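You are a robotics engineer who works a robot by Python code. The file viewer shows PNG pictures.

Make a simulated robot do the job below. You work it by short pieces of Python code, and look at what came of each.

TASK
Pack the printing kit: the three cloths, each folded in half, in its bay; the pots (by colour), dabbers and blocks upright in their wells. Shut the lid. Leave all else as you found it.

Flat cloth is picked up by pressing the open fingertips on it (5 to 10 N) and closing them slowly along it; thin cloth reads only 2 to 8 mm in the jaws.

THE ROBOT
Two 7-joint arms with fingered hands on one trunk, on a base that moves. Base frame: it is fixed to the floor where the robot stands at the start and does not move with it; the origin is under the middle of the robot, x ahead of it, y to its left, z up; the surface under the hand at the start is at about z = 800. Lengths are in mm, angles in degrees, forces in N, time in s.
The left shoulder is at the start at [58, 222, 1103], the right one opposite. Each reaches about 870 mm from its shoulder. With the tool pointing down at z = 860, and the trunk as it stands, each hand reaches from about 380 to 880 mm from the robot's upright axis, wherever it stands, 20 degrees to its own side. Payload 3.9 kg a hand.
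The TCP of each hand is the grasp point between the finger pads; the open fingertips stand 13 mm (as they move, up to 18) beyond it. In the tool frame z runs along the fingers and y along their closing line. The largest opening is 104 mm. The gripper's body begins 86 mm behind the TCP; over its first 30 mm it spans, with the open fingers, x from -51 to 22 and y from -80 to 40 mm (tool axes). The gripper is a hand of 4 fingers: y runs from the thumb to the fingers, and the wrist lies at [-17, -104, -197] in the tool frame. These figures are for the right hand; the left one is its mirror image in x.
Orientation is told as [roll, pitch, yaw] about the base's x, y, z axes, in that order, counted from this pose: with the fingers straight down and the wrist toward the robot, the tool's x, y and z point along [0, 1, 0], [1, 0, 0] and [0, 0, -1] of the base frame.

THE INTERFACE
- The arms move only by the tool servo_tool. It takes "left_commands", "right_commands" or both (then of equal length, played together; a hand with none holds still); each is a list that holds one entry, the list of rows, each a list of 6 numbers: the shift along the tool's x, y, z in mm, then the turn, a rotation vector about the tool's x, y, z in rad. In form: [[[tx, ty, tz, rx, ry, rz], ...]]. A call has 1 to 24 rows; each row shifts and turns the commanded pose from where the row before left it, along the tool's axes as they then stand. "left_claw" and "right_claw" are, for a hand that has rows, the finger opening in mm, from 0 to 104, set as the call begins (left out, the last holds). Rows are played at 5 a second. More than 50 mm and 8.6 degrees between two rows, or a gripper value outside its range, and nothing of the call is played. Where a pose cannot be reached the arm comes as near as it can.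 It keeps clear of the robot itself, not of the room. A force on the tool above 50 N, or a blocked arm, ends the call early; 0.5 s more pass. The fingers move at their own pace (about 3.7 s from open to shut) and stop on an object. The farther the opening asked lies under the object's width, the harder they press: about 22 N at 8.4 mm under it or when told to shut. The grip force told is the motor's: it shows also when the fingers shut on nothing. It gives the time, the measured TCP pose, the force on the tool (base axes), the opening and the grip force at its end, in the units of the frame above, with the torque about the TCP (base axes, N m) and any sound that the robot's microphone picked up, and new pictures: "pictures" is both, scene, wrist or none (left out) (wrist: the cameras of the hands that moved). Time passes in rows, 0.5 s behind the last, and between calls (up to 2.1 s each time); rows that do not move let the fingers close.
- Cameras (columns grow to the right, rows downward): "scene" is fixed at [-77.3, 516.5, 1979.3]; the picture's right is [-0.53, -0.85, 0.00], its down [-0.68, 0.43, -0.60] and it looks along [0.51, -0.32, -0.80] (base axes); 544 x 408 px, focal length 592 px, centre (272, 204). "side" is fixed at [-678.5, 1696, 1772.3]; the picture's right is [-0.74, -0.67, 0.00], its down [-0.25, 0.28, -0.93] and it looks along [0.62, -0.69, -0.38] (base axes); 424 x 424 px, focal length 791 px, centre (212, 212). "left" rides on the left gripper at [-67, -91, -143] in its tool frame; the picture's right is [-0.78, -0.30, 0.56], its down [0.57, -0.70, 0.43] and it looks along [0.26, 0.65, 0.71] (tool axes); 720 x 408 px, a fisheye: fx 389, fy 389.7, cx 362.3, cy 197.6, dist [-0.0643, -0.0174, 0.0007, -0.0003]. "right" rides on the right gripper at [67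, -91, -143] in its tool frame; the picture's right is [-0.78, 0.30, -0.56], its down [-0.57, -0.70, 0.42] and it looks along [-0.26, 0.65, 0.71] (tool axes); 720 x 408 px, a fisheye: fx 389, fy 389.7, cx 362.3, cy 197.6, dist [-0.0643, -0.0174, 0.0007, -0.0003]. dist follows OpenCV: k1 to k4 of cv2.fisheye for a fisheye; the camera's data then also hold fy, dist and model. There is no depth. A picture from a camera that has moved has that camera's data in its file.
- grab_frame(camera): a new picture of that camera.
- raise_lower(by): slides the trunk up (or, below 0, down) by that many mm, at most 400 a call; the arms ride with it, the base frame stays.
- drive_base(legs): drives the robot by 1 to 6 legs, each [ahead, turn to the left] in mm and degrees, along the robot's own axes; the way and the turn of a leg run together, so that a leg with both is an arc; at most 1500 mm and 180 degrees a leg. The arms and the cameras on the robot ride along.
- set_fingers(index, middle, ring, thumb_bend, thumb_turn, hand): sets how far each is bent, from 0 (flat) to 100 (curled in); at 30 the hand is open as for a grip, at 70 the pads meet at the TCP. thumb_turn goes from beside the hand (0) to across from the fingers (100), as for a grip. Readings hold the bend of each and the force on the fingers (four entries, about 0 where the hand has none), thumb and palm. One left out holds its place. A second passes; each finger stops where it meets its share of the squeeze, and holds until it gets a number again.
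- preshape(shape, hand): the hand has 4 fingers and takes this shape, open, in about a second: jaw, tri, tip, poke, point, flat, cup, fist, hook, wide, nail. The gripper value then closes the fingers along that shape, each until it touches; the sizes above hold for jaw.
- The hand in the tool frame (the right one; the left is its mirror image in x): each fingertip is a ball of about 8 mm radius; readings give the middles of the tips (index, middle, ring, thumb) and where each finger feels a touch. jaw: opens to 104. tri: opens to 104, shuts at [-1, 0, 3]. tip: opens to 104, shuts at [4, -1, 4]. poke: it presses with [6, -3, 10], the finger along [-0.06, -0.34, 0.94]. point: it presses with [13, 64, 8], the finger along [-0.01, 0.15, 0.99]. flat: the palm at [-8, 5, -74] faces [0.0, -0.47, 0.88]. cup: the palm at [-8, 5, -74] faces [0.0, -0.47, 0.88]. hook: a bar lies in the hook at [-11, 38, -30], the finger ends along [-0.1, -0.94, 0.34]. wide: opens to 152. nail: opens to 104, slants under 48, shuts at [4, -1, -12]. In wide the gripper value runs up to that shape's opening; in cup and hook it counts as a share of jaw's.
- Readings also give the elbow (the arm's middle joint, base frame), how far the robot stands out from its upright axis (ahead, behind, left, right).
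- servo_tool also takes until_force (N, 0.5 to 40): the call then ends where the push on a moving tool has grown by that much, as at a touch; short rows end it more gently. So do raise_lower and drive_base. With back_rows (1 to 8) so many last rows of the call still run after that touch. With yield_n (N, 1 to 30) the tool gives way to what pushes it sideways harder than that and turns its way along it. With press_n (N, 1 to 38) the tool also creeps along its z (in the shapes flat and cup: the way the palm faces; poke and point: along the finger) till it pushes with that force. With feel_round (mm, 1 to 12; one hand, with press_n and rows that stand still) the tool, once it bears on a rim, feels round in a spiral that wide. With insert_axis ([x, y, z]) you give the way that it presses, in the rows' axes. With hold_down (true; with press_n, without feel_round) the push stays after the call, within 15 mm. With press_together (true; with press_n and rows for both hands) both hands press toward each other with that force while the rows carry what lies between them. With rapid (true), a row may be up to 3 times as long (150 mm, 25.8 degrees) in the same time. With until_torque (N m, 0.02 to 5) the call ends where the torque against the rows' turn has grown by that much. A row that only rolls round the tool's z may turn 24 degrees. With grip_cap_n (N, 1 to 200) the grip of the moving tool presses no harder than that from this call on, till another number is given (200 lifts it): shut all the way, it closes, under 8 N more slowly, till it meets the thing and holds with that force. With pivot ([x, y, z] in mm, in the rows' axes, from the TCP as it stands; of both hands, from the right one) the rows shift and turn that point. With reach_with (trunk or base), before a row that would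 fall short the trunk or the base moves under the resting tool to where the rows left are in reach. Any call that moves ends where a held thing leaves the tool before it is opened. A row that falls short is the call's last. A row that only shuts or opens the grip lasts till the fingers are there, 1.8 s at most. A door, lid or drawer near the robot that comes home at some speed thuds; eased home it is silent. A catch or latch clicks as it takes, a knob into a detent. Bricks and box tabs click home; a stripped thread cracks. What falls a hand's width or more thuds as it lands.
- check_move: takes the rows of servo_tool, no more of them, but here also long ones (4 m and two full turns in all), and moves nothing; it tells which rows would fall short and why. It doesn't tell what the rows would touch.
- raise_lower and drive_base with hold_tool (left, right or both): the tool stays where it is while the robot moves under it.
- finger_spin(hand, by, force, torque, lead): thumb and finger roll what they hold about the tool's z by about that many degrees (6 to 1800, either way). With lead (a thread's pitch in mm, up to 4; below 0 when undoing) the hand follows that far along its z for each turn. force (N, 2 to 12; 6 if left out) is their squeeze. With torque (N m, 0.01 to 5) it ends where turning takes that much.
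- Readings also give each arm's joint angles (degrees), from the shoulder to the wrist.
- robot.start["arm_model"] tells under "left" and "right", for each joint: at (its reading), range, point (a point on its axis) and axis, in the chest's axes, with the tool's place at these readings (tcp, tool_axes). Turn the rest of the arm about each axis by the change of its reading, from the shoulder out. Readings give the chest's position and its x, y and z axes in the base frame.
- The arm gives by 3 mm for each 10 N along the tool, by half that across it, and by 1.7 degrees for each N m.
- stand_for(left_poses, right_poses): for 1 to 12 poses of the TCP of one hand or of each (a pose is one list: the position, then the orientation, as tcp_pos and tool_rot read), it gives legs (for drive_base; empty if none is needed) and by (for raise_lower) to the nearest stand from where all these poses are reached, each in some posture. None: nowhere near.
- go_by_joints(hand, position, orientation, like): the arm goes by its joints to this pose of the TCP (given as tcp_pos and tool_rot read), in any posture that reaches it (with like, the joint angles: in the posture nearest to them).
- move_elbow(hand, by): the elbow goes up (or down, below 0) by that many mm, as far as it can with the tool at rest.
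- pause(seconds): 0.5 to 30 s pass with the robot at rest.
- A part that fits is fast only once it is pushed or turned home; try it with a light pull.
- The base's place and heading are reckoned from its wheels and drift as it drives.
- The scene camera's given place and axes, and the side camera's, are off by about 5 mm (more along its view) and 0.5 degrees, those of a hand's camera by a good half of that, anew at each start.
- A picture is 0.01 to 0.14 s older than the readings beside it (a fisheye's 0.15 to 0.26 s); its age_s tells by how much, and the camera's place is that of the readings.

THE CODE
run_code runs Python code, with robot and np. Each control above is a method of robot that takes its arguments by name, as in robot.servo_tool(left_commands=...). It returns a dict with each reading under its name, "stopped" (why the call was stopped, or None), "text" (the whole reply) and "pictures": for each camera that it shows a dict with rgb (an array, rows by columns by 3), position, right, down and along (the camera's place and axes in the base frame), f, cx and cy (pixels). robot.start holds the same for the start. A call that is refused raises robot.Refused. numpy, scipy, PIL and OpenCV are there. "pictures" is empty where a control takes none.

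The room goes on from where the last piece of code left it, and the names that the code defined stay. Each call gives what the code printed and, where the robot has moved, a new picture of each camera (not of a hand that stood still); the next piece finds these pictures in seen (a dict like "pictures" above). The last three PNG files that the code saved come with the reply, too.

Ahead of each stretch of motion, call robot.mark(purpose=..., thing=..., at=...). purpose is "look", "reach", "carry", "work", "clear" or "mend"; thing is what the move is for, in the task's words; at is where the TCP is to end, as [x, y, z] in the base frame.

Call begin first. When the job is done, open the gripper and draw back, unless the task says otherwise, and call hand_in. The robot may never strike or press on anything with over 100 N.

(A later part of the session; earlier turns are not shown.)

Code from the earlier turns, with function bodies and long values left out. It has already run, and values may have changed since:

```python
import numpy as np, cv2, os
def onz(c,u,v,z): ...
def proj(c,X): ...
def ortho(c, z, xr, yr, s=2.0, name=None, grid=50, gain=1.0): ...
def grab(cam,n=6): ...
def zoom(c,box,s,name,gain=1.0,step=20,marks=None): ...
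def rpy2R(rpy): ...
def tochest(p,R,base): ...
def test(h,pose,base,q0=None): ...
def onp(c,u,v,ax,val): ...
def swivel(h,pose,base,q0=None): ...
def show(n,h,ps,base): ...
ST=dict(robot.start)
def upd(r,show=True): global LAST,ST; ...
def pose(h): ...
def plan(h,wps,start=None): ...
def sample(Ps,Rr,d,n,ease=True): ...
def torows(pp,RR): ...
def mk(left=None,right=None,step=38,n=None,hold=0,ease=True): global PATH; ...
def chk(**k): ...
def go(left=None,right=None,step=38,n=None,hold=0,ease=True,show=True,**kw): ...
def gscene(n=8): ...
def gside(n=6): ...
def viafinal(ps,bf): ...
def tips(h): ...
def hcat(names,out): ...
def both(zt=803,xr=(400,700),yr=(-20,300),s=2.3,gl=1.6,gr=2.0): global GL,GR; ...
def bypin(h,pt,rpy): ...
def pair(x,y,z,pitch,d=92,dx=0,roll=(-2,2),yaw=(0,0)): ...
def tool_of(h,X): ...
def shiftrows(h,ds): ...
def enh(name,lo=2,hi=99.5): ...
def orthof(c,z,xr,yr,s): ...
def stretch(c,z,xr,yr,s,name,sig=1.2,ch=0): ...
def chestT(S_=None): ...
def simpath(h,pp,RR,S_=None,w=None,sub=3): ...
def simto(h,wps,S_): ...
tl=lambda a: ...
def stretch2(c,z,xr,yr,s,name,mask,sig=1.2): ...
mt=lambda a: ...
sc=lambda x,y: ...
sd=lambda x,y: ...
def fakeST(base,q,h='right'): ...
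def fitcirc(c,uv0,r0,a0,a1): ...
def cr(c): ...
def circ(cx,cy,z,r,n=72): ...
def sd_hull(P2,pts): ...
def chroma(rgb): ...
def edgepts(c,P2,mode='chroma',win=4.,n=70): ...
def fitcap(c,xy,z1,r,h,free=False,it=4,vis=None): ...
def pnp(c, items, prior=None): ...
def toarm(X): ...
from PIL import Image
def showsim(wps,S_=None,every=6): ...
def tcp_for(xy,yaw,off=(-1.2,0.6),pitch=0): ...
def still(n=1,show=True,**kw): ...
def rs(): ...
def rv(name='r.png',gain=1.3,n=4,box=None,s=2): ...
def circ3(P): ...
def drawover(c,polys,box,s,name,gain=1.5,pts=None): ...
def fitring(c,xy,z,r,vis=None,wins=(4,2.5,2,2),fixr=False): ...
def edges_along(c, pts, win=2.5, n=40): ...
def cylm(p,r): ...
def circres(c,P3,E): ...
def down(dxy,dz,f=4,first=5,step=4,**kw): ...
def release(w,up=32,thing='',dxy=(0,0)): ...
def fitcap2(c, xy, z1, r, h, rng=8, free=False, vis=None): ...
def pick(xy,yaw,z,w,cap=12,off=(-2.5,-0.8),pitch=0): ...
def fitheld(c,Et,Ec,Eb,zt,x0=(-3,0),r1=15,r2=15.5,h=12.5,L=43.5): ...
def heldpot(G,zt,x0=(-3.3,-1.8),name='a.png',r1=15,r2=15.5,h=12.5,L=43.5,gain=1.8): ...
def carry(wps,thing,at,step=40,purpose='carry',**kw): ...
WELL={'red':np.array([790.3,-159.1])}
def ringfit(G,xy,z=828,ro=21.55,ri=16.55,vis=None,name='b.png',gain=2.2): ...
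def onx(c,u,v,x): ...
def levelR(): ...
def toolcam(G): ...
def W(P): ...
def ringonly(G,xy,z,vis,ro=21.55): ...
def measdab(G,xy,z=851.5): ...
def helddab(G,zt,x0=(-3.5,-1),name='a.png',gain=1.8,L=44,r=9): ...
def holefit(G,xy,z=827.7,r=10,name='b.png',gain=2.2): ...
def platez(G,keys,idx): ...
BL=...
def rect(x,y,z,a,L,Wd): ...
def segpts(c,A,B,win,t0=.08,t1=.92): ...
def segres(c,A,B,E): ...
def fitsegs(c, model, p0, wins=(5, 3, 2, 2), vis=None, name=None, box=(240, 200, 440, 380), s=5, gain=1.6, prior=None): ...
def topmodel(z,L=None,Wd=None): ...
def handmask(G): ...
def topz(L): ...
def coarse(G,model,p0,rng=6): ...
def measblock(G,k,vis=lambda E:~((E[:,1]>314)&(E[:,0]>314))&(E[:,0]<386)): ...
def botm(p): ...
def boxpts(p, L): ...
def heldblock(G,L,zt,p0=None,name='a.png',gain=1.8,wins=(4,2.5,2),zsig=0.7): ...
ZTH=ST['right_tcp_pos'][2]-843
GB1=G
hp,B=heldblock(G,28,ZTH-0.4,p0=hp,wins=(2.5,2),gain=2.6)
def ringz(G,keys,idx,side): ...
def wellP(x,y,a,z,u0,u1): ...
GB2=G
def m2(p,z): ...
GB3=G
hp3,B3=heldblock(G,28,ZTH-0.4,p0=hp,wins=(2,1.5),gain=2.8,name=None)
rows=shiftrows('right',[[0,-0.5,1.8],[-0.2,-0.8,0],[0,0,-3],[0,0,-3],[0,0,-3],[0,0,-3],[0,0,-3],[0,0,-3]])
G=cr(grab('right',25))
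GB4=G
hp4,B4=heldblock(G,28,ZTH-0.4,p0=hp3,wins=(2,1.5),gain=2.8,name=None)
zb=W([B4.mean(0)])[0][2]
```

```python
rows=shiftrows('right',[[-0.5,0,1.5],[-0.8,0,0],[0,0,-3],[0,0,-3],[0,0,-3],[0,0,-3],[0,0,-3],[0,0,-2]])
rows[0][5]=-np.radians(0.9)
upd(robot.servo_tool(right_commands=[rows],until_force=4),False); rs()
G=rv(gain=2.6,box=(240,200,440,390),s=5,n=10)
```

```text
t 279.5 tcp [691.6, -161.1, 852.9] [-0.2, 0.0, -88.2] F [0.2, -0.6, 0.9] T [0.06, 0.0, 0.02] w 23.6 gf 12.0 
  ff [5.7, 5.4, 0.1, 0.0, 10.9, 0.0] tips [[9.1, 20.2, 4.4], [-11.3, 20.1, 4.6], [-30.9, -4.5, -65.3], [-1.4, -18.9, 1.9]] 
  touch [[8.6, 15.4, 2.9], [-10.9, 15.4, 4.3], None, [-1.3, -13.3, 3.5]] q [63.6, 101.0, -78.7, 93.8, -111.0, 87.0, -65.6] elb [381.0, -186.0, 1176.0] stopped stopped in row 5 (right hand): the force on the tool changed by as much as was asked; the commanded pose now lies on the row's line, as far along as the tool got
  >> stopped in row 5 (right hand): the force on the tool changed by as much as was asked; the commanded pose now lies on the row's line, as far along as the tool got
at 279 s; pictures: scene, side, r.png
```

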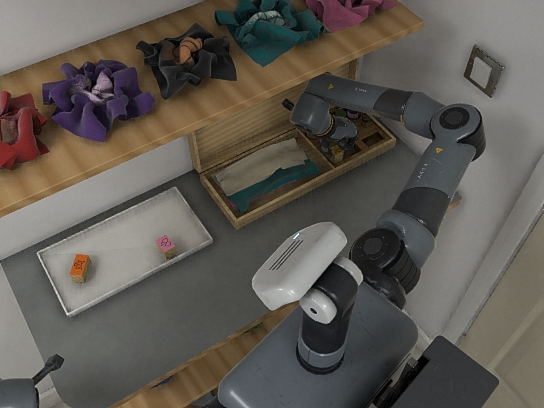

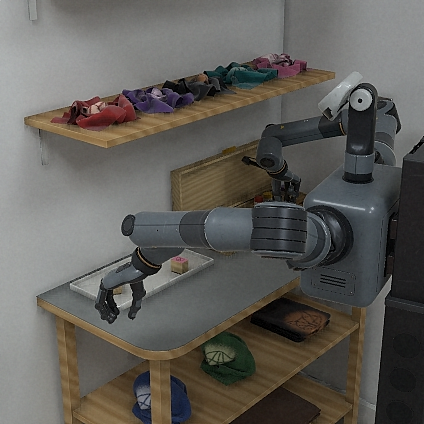

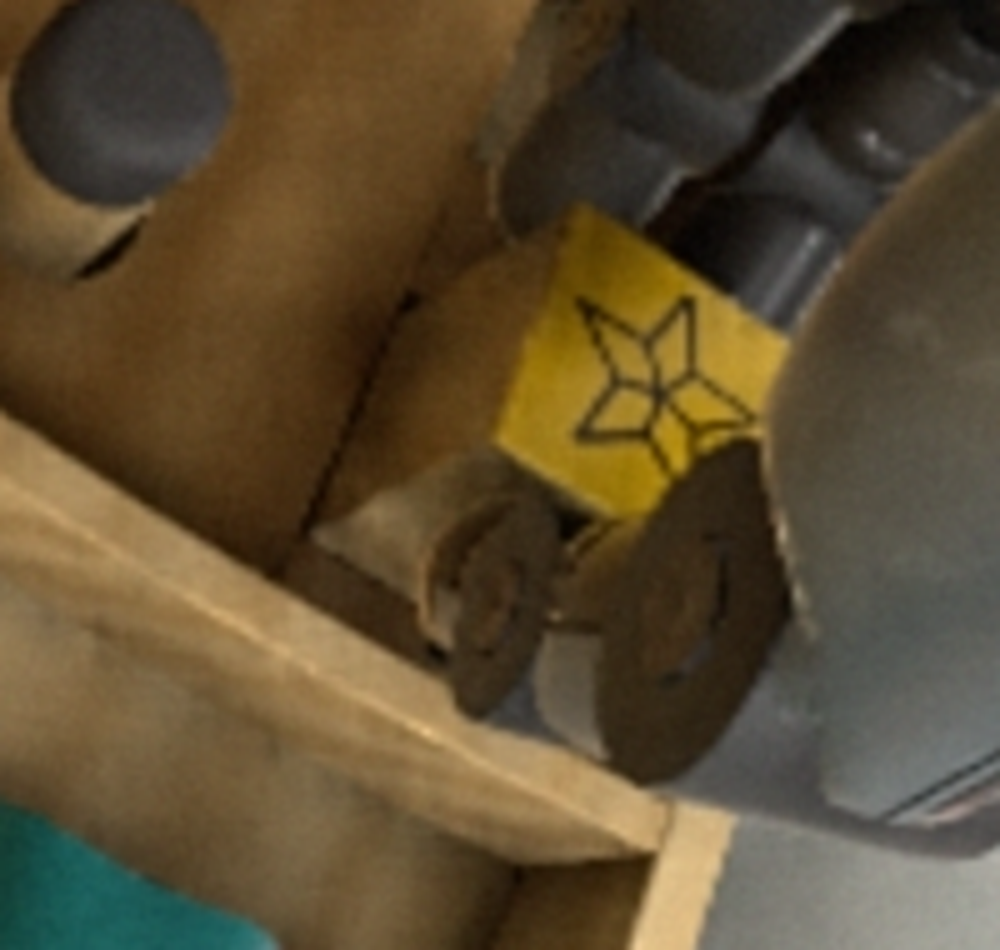

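```python
G=cr(grab('right',30)); GB5=G
hp5,B5=heldblock(G,28,ZTH-0.4,p0=hp4,wins=(2.5,1.5),gain=2.8,name=None)
ims=[]
for g_ in (GB2,GB3,GB4,GB5):
    a=np.asarray(g_['rgb'],float)[236:336,292:372]; a=255*np.clip(a/110,0,1)**0.75
    ims.append(cv2.resize(a.astype(np.uint8),None,fx=7,fy=7,interpolation=cv2.INTER_CUBIC))
Image.fromarray(np.vstack([np.hstack(ims[:2]),np.hstack(ims[2:])])).save('a.png')
S=gscene(20); zoom(S,(312,122,372,177),14,'b.png',gain=2,step=0)
ortho(G,822,(660,720),(-195,-130),14,'c.png',grid=5,gain=3.5)
```

```text
held [-4.5  1.1 -3.6 -0.1  1.2  0.1] base [-4.5  0.3 31.7] 0.19 [21, 15, 10, 13, 17, 19, 7]
at 279 s; pictures: a.png, b.png, c.png
```

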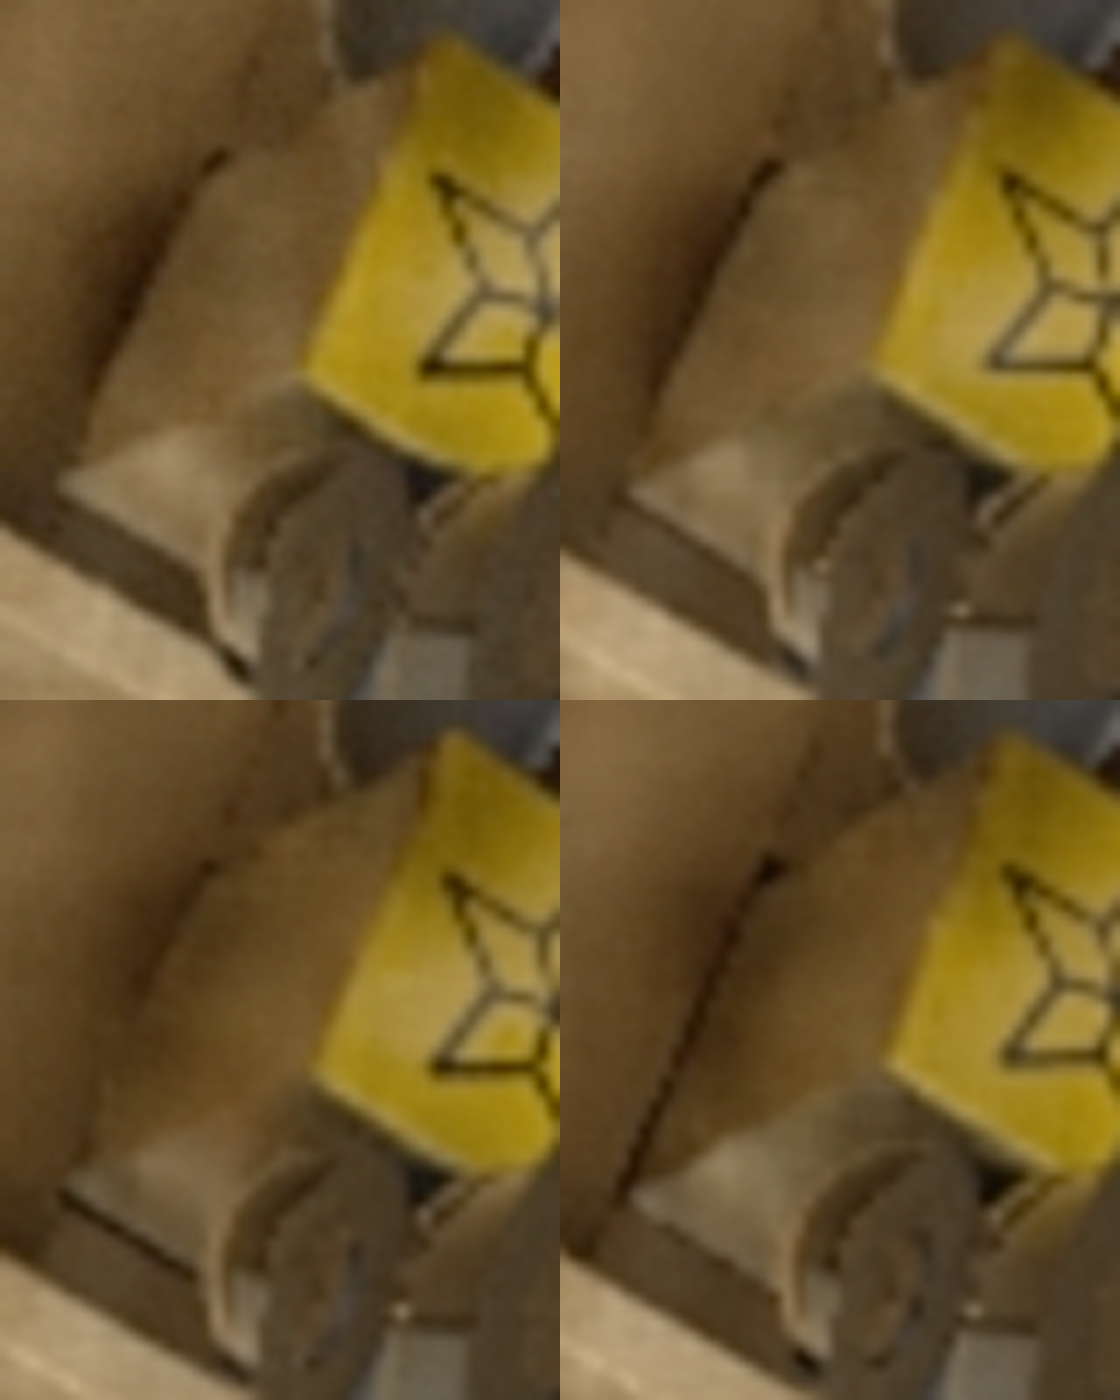

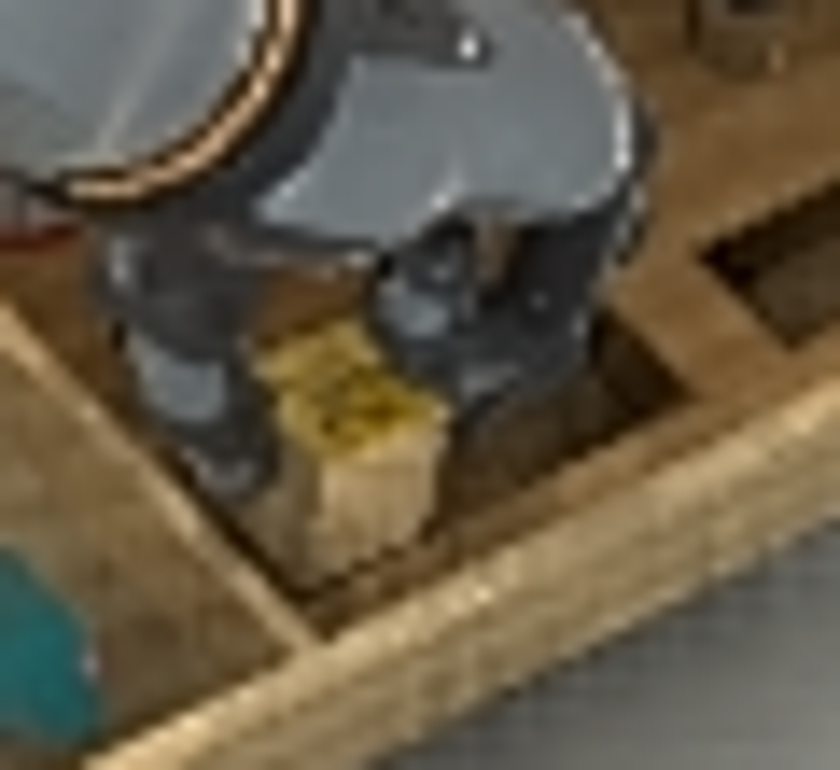

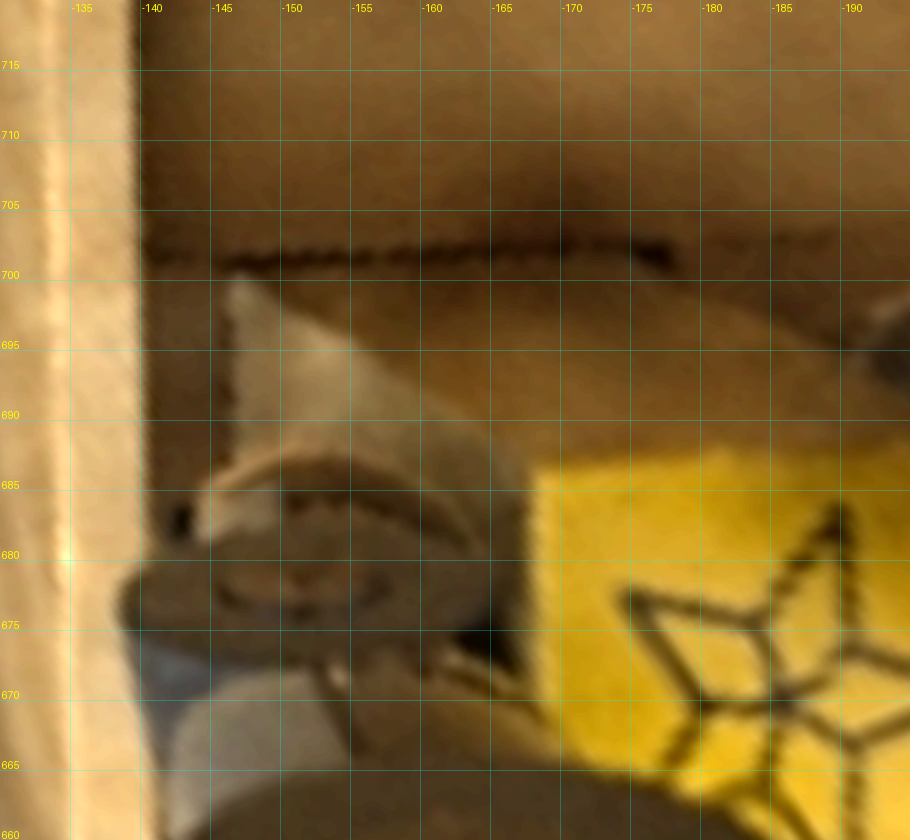

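```python
rows=shiftrows('right',[[0,-0.2,2.0],[0,-0.9,0],[0,0,0],[0,0,0]])
upd(robot.servo_tool(right_commands=[rows]),False); rs()
G=cr(grab('right',30)); GB6=G
hp6,B6=heldblock(G,28,ZTH-0.4,p0=hp5,wins=(2.5,1.5),gain=2.8,name=None)
print(W(B6))
zb=W([B6.mean(0)])[0][2]
ortho(G,zb,(660,720),(-195,-130),14,'a.png',grid=5,gain=3.5)
ortho(G,821.5,(660,720),(-195,-130),14,'c.png',grid=5,gain=3.5)
```

```text
t 280.4 tcp [691.3, -161.9, 854.7] [-0.2, 0.0, -88.2] F [-0.1, -0.4, -0.2] T [0.04, -0.03, 0.03] w 23.6 gf 12.1 
  ff [5.6, 5.1, 0.0, 0.0, 10.7, 0.0] tips [[9.1, 20.2, 4.4], [-11.3, 20.1, 4.6], [-30.9, -4.5, -65.3], [-0.6, -19.0, 2.8]] 
  touch [[9.1, 15.1, 2.9], [-11.2, 15.0, 4.6], None, [-0.7, -12.6, 3.1]] q [63.7, 101.3, -78.6, 94.0, -111.0, 87.1, -65.7] elb [379.9, -187.0, 1177.0] stopped None
held [-4.8  1.  -3.6 -0.8  1.1  1.6] base [-3.8  0.3 31.7] 0.18 [22, 15, 10, 13, 17, 19, 7]
[[ 700.9 -147.7  823.7]
 [ 702.2 -175.7  823.2]
 [ 674.2 -177.   822.4]
 [ 672.9 -149.   822.9]]
at 280 s; pictures: scene, side, a.png, c.png
```

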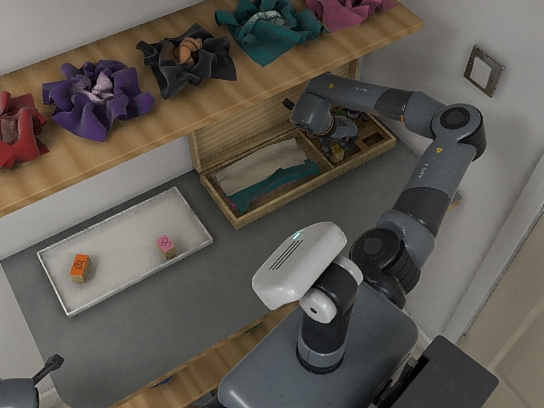

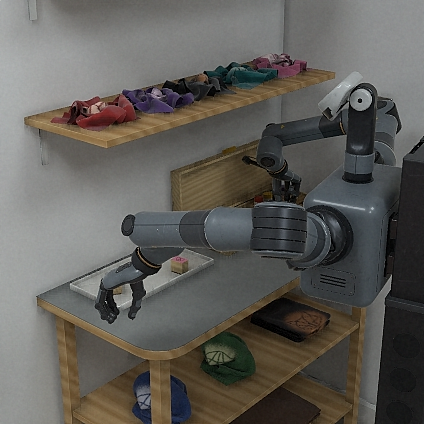

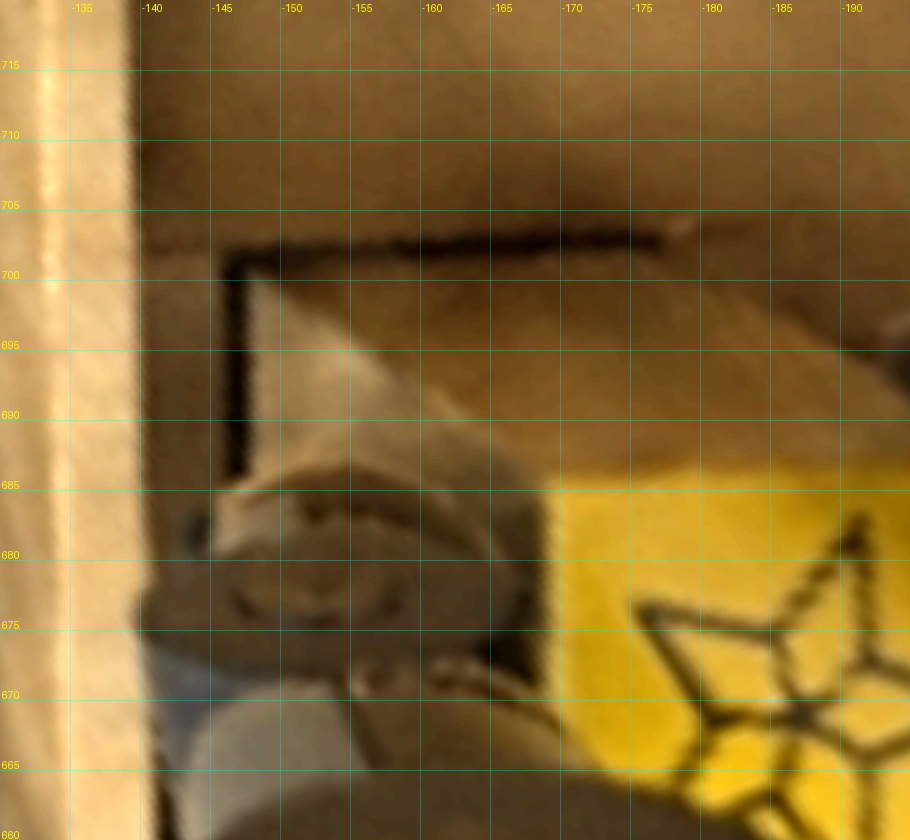

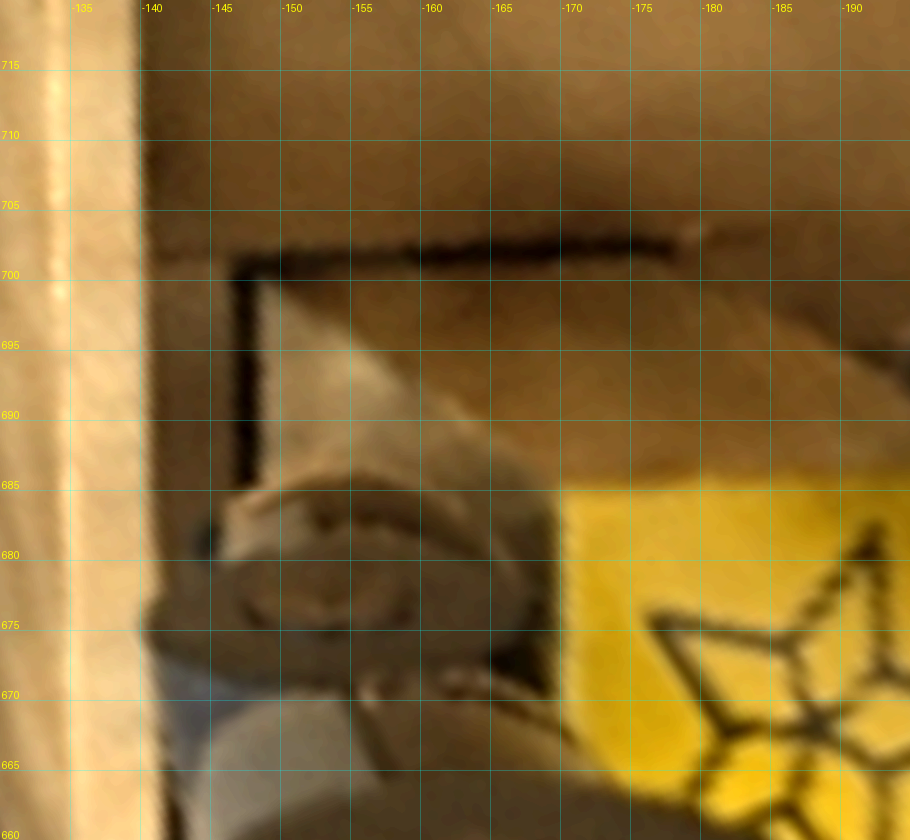

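```python
down((0,0),16,f=4.5,first=3,step=3); rs()
G=rv(gain=2.6,box=(240,200,440,390),s=5,n=10)
```

```text
t 282.3 tcp [691.7, -162.6, 842.0] [-0.2, 0.0, -88.2] F [0.4, -1.2, 0.7] T [0.08, 0.0, 0.01] w 24.8 gf 11.8 
  ff [5.6, 5.1, 0.0, 0.0, 12.4, 0.0] tips [[9.1, 20.2, 4.4], [-11.3, 19.4, 3.7], [-30.9, -4.5, -65.3], [-0.2, -19.4, 1.0]] 
  touch [[8.8, 14.6, 3.2], [-10.9, 14.6, 3.9], None, [-0.1, -14.5, 2.9]] q [62.6, 100.3, -79.0, 93.3, -111.4, 85.8, -64.9] elb [384.2, -185.8, 1173.1] stopped stopped in row 6 (right hand): the force on the tool changed by as much as was asked; the commanded pose now lies on the row's line, as far along as the tool got
  >> stopped in row 6 (right hand): the force on the tool changed by as much as was asked; the commanded pose now lies on the row's line, as far along as the tool got
at 282 s; pictures: scene, right, side, r.png
```

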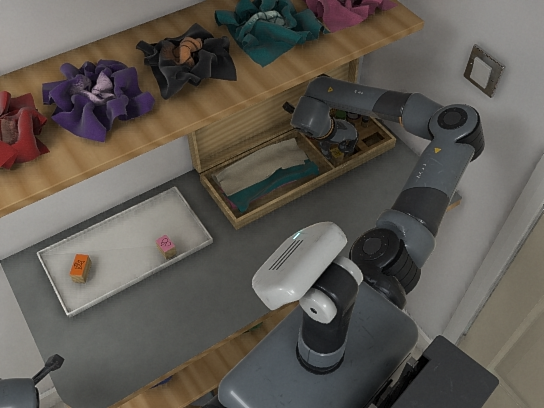

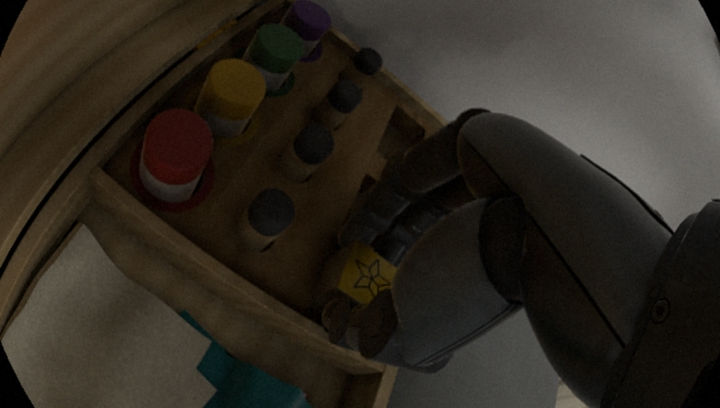

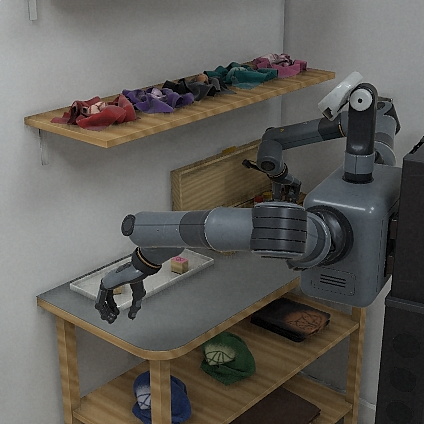

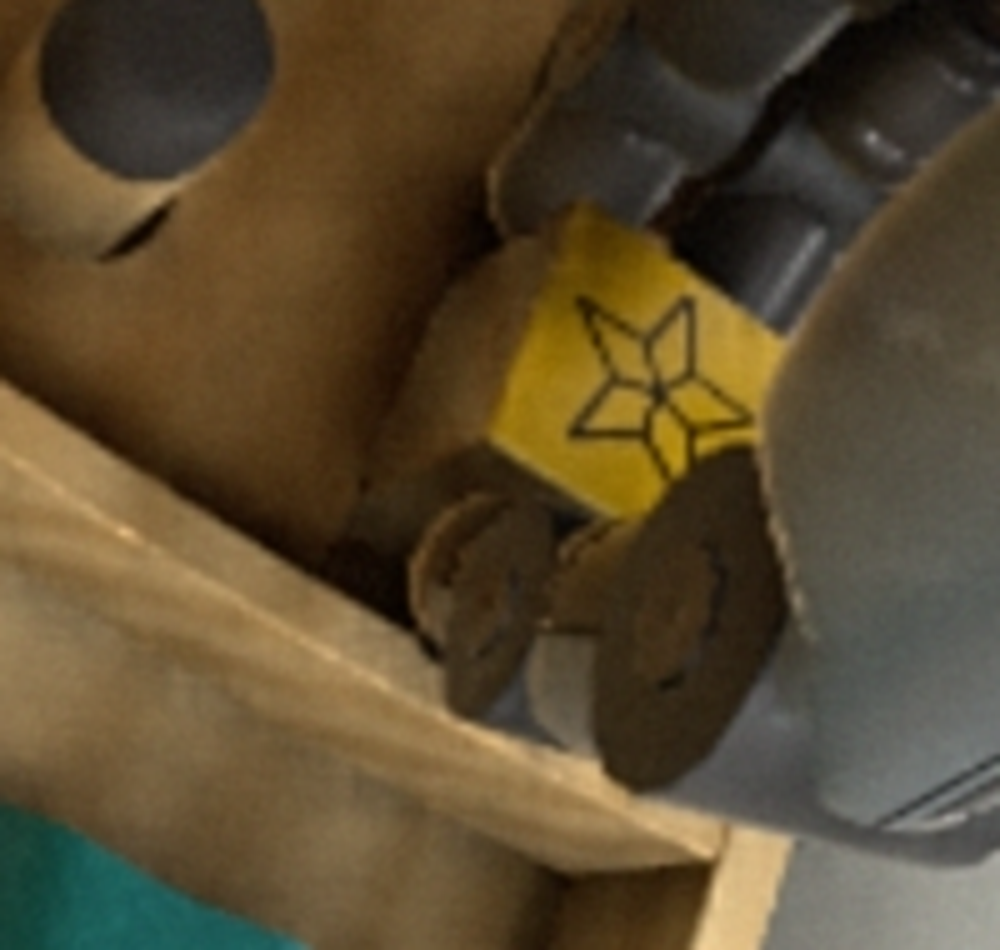

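```python
p,R=pose('right')
robot.mark(purpose='clear',thing='yellow block',at=[float(p[0]),float(p[1]),float(p[2]+36)])
rows=shiftrows('right',[[0,0,0.8],[0,0,0.8],[0,0,1.4],[0,0,7],[0,0,12],[0,0,10],[0,0,4]])+[[0.]*6]
upd(robot.servo_tool(right_commands=[rows],right_claw=33),False); rs()
G=cr(grab('right',12)); GB7=G
p_,e,n=fitsegs(G,topz(27.7),coarse(G,topz(27.7),[688.3,-161,-88,845]),wins=(3,2,2),vis=lambda E:~((E[:,1]>314)&(E[:,0]>314))&(E[:,0]<386),name='a.png',gain=2.5); print('yellow in well',np.round(p_,1),e,n)
```

```text
t 284.7 tcp [691.9, -162.1, 877.6] [-0.2, 0.0, -88.1] F [-0.5, -1.0, -0.4] T [0.1, -0.07, 0.06] w 34.2 gf 0.2 
  ff [0.0, 0.1, 0.0, 0.0, 0.1, 0.0] tips [[8.5, 23.9, 4.1], [-11.2, 22.8, 3.8], [-30.4, -6.4, -53.7], [-0.1, -25.6, 2.2]] 
  touch None q [64.7, 102.7, -76.7, 94.4, -110.3, 89.5, -67.7] elb [374.0, -188.1, 1183.0] stopped None
yellow in well [ 690.1 -159.   -87.9  847.3] 0.15088872045778848 [19, 20, 10, 9]
at 285 s; pictures: scene, right, side, a.png
```

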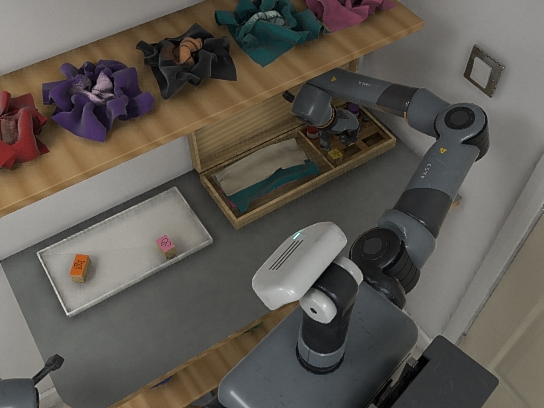

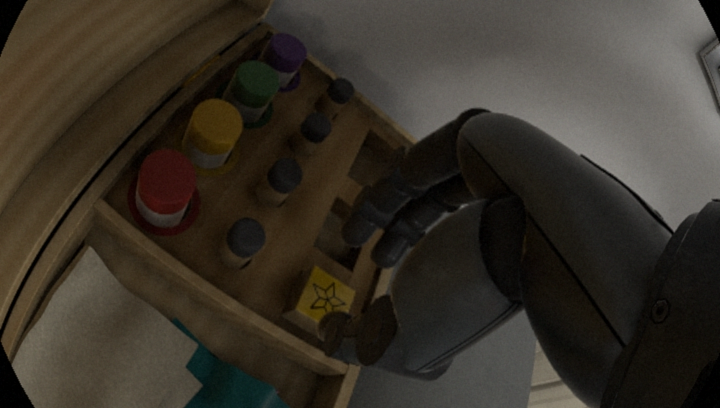

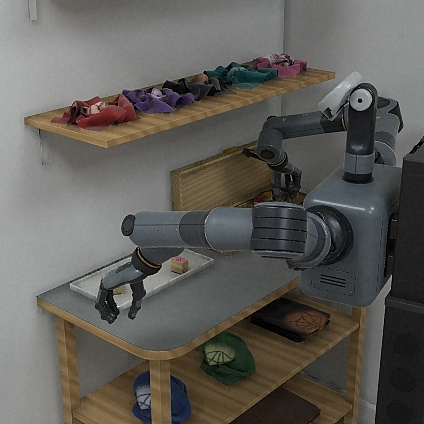

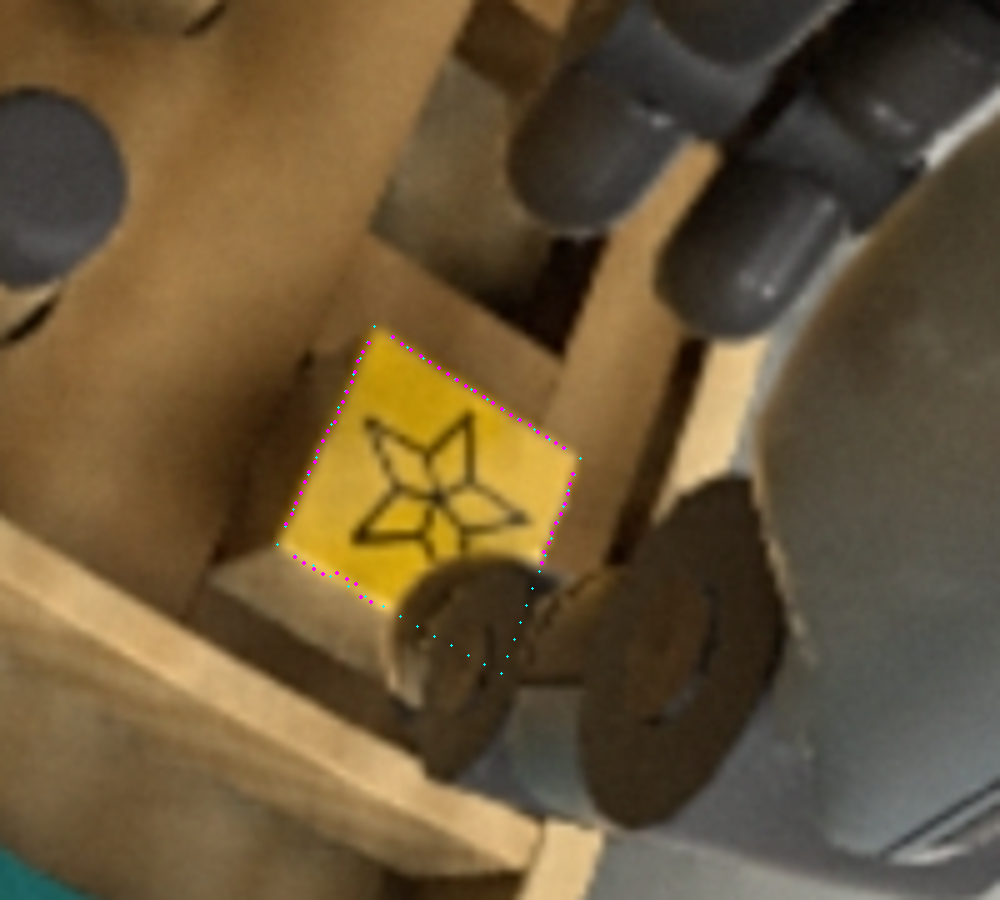

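```python
b=BL['pink']; yaw=7.4; t=tcp_for(b['xy'],yaw,(-2.4,-0.5))
carry([[685,-110,892,0,0,-80],[675,80,896,0,0,-42],[667,285,884,0,0,yaw-7],[*t,869,0,0,yaw]],'pink block',[*t,840],purpose='reach',right_claw=54,step=40,hold=2)
G=cr(grab('right',10)); GT9=G
def topfix(z,L,Wd):
    def m(p):
        P=rect(p[0],p[1],z,p[2],L,Wd); return [(P[i],P[(i+1)%4]) for i in range(4)]
    return m
visH=lambda E:~((E[:,1]>316)&(E[:,0]>305))&(E[:,0]<386)
pb=measblock(G,'pink',visH)
for z in (843,845,847):
    p_,e,n=fitsegs(G,topmodel(z),coarse(G,topfix(z,40,28),[*b['xy'],yaw])[:3].tolist()+[40,28],wins=(3,2,2),vis=visH); print(z,np.round(p_,1),round(e,2),n)
```

```text
check: ['every row is in reach']
elbow min y -188 max z 1187 max x 529 fe max z 1129 q end [  78.   57.  -73.  108. -125.   77. -101.]
t 288.3 tcp [662.4, 332.1, 869.2] [0.1, -0.3, 7.6] F [0.1, -0.7, 0.0] T [0.08, 0.0, 0.07] w 52.8 gf 0.1 
  ff [0.0, 0.0, 0.1, 0.0, 0.1, 0.0] tips [[10.1, 33.3, 3.7], [-10.7, 35.0, 3.9], [-30.4, -6.4, -53.7], [-0.2, -36.7, 2.1]] 
  touch None q [77.9, 57.6, -72.9, 108.5, -125.7, 76.7, -100.6] elb [528.0, -35.0, 1125.7] stopped None
pink [663.5 328.6   6.5 846.6] 0.16 [28, 20, 19, 4]
843 [665.4 327.4   6.4  41.5  28.5] 0.15 [29, 20, 20, 4]
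845 [664.2 328.1   6.4  41.   28.2] 0.16 [29, 20, 20, 4]
847 [663.  328.8   6.4  40.5  27.8] 0.16 [29, 20, 20, 4]
at 288 s; pictures: scene, right, side, a.png
```

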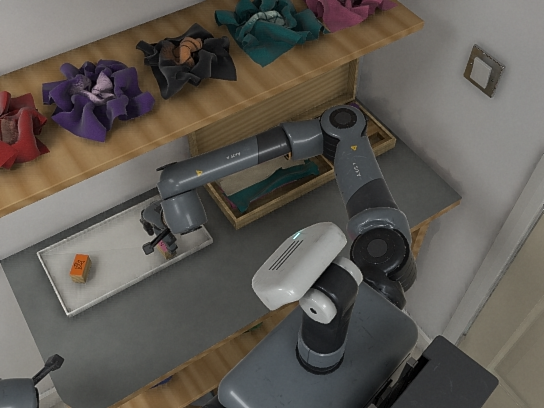

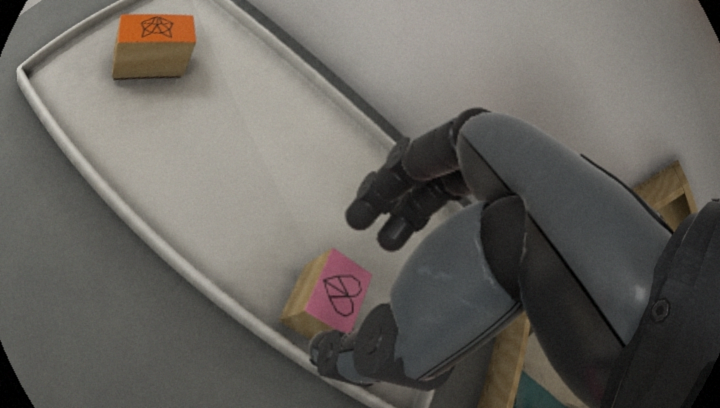

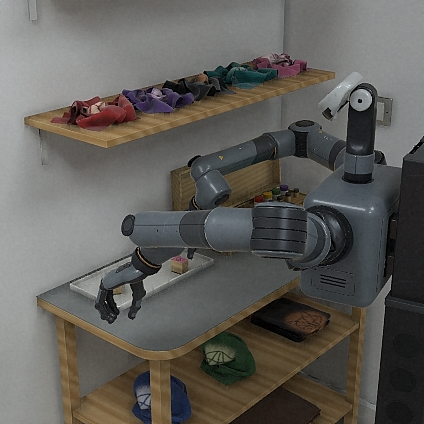

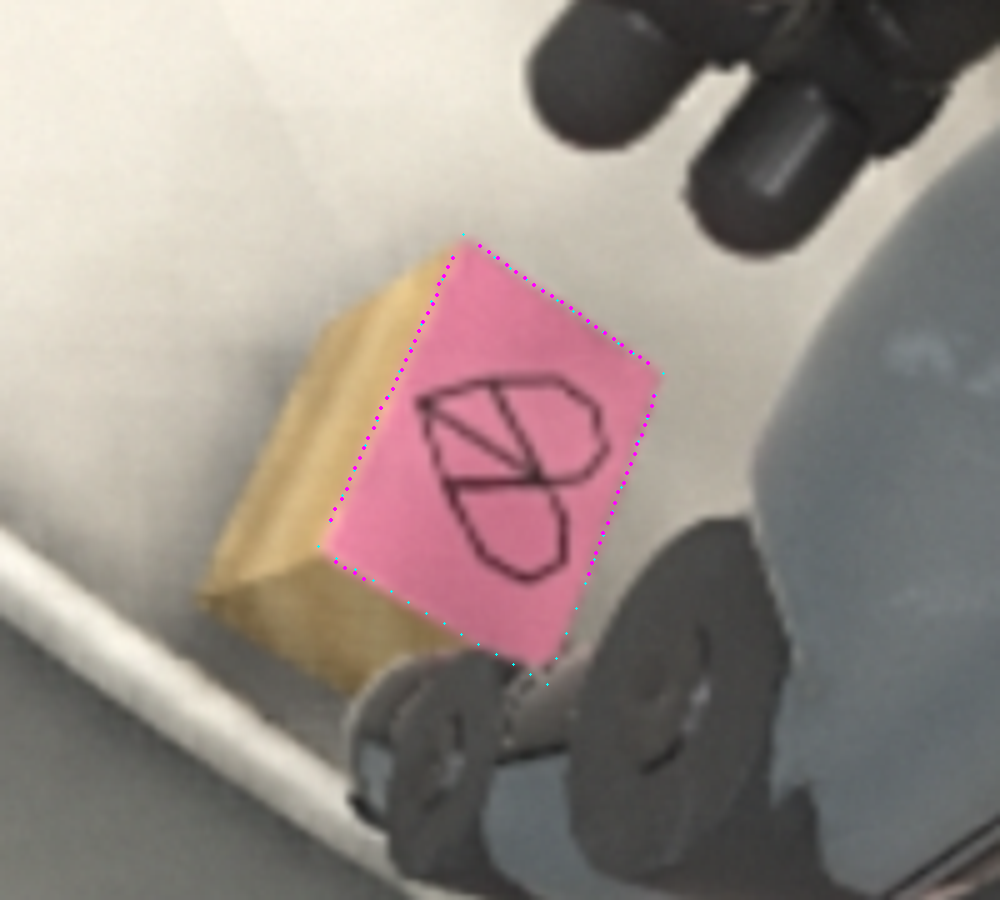

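```python
ok=pick((663.6,328.5),6.6,841.0,26,cap=14,off=(-2.6,-0.8))
G=cr(grab('right',10))
BH=34.8
ZTH=ST['right_tcp_pos'][2]-845.8
BL['pink']['L']=41
hp,B=heldblock(G,41,ZTH,p0=[-2.6,-0.8,ZTH,0,0,0])
heldblock(G,41,ZTH,p0=hp,zsig=30,name=None)
zoom(GT9,(100,5,210,95),8,'b.png',gain=1.4,step=0)
```

```text
at [664.3, 330.7, 841.3] [-0.3, -0.3, 0.2] [0.1, 0.0, 0.0, 0.0, 0.0, 0.0]
t 290.8 tcp [664.4, 330.8, 841.5] [-0.2, 0.1, 6.6] F [-0.1, -0.7, 0.0] T [0.09, -0.01, 0.06] w 35.9 gf 13.8 
  ff [6.5, 6.2, 0.0, 0.0, 12.7, 0.1] tips [[8.6, 24.8, 4.2], [-10.7, 25.9, 3.8], [-30.0, -6.7, -60.8], [0.4, -26.3, 3.0]] 
  touch [[8.4, 19.6, 3.8], [-10.9, 20.3, 4.8], None, [-0.4, -20.0, 1.8]] q [76.0, 55.8, -74.7, 107.1, -128.5, 75.7, -98.7] elb [529.9, -31.0, 1114.1] stopped None
held [-3.4 -1.5 -4.1 -0.8 -0.7 -0.2] base [-3.6 -1.1 30.7] 0.34 [33, 15, 10, 12, 15, 29, 7]
held [-4.4 -0.1 -1.6 -1.4 -1.   0.1] base [-4.4  0.5 33.2] 0.18 [32, 15, 10, 12, 15, 29, 7]
at 291 s; pictures: scene, right, side, a.png, b.png
```

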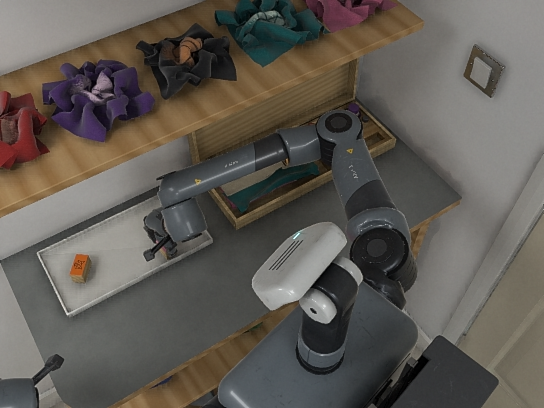

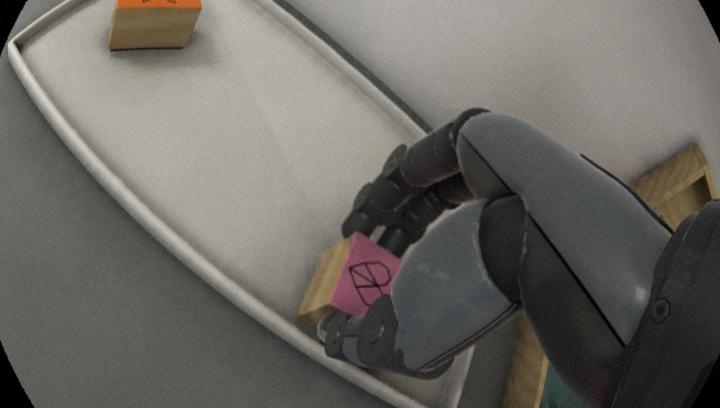

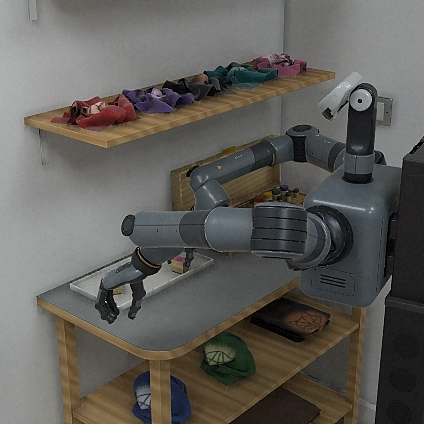

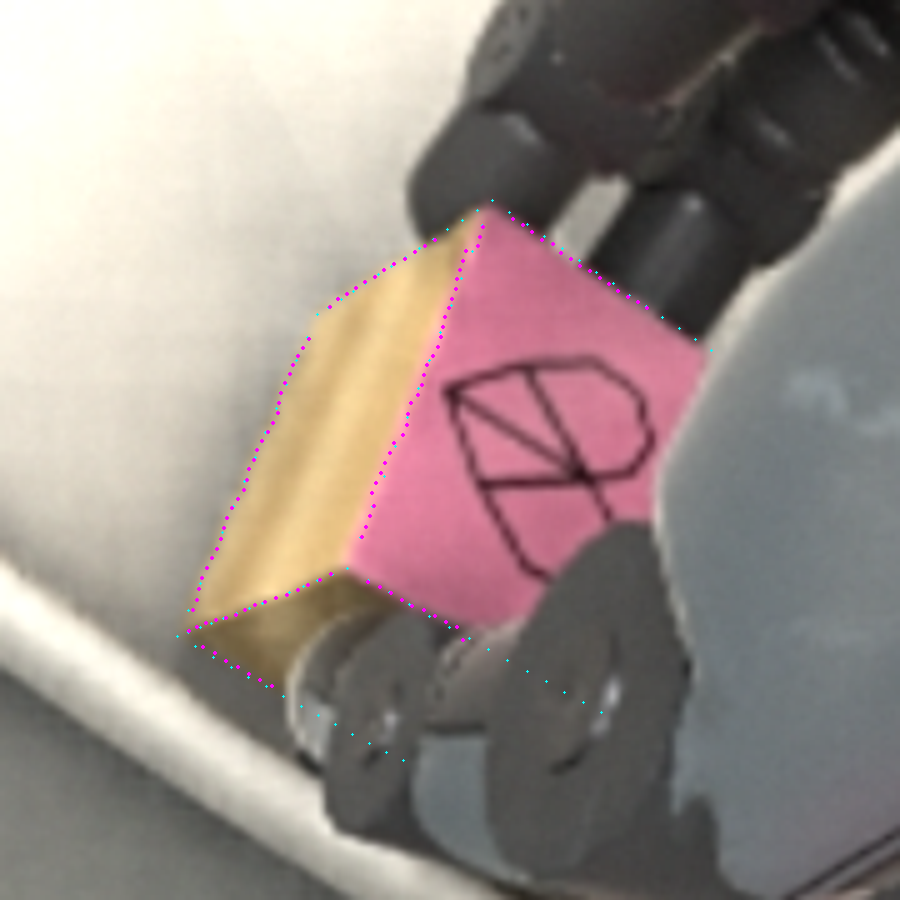

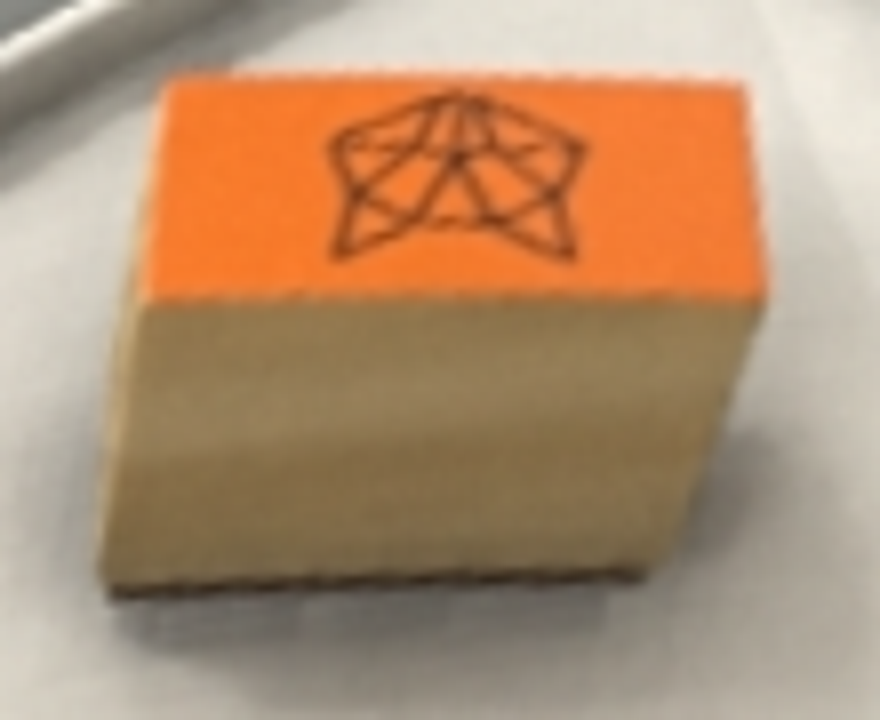

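```python
BL['pink']['L']=40
hp,B=heldblock(G,40,-4.6,p0=hp,name=None); heldblock(G,40,-4.6,p0=hp,zsig=30,name=None); ZTH=-4.6
ZP=823.7
def m(p):
    z=ZP; Y=wellP(*p[:3],z,p[3],15); P=wellP(*p[:3],z,p[4],p[5]); O=wellP(*p[:3],z,p[6],p[7])
    return [(Y[0],Y[1]),(Y[0],Y[3],.08,.7),(Y[1],Y[2],.04,.25),(P[0],P[1]),(P[0],P[3],.05,.3),(P[1],P[2],.05,.35),(O[0],O[1]),(O[0],O[3],.05,.5),(O[1],O[2],.05,.6)]
u,v=proj(GB1,np.r_[689.3,-159.7,828]); xy=onz(GB1,u,v,ZP)[:2]
LAY,e,n=fitsegs(GB1,m,[*xy,-87.9,-16,34,77.5,99,157],wins=(4,2.5,2)); print(np.round(LAY,1),e)
RINGS={}
for k in ('red','yellow','green','purple'):
    u,v=proj(GB1,np.r_[WELL[k],828]); c0=onz(GB1,u,v,ZP); cc_=proj(GB1,c0); ax=proj(GB1,c0+[0,0,20])-cc_; ax/=np.linalg.norm(ax)
    RINGS[k]=ringonly(GB1,c0[:2],ZP,lambda E:((E-cc_)@ax)<-2,ro=22.0)
print(RINGS)
Rw=rpy2R([0,0,LAY[2]])
def wellc(lay,u0,u1): return np.array(lay[:2])+(rpy2R([0,0,lay[2]])@np.array([-0.25,(u0+u1)/2,0]))[:2]
wp=wellc(LAY,LAY[4],LAY[5]); print('pink well',wp,'orange',wellc(LAY,LAY[6],LAY[7]))
yaw=-88+hp[3]
t=tcp_for(wp,yaw,B.mean(0)[:2]); p,R=pose('right')
carry([[p[0],p[1],872,0,0,6],[665,298,894,0,0,0],[672,50,898,0,0,-48],[686,-175,892,0,0,yaw+3],[t[0],t[1]+1,882,0,0,yaw],[*t,864,0,0,yaw]],'pink block',[*t,841],step=38,hold=2)
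```

```text
held [-3.2 -2.  -4.6 -1.6 -1.4 -0.3] base [-3.4 -1.1 30.2] 0.2 [32, 15, 10, 12, 15, 29, 7]
held [-3.3 -1.8 -4.4 -1.6 -1.3 -0.3] base [-3.5 -1.  30.4] 0.21 [32, 15, 10, 12, 15, 28, 7]
[ 688.1 -162.1  -87.9  -16.5   33.9   77.7   99.1  157.7] 0.14838585757224715
{'red': array([ 792.4, -160.1]), 'yellow': array([ 789.4, -210.5]), 'green': array([ 795.3, -256.5]), 'purple': array([ 797.8, -302.1])}
pink well [ 689.9 -217.9] orange [ 692.5 -290.4]
check: ['every row is in reach']
elbow min y -193 max z 1192 max x 529 fe max z 1131 q end [  62.  105.  -78.   88. -109.   83.  -72.]
t 295.1 tcp [693.1, -219.5, 861.7] [-0.2, 0.0, -89.5] F [-0.1, -0.4, -0.1] T [0.05, -0.02, 0.03] w 35.9 gf 14.3 
  ff [7.0, 5.7, 0.0, 0.1, 12.8, 0.0] tips [[8.6, 26.0, 4.1], [-10.6, 25.1, 4.3], [-29.9, -4.8, -63.3], [0.9, -25.6, 3.3]] 
  touch [[9.2, 20.4, 4.1], [-11.0, 20.1, 4.1], None, [1.3, -19.9, 2.7]] q [56.8, 104.3, -73.4, 87.9, -109.8, 83.1, -72.7] elb [364.9, -192.9, 1179.8] stopped None
at 295 s; pictures: scene, right, side
```

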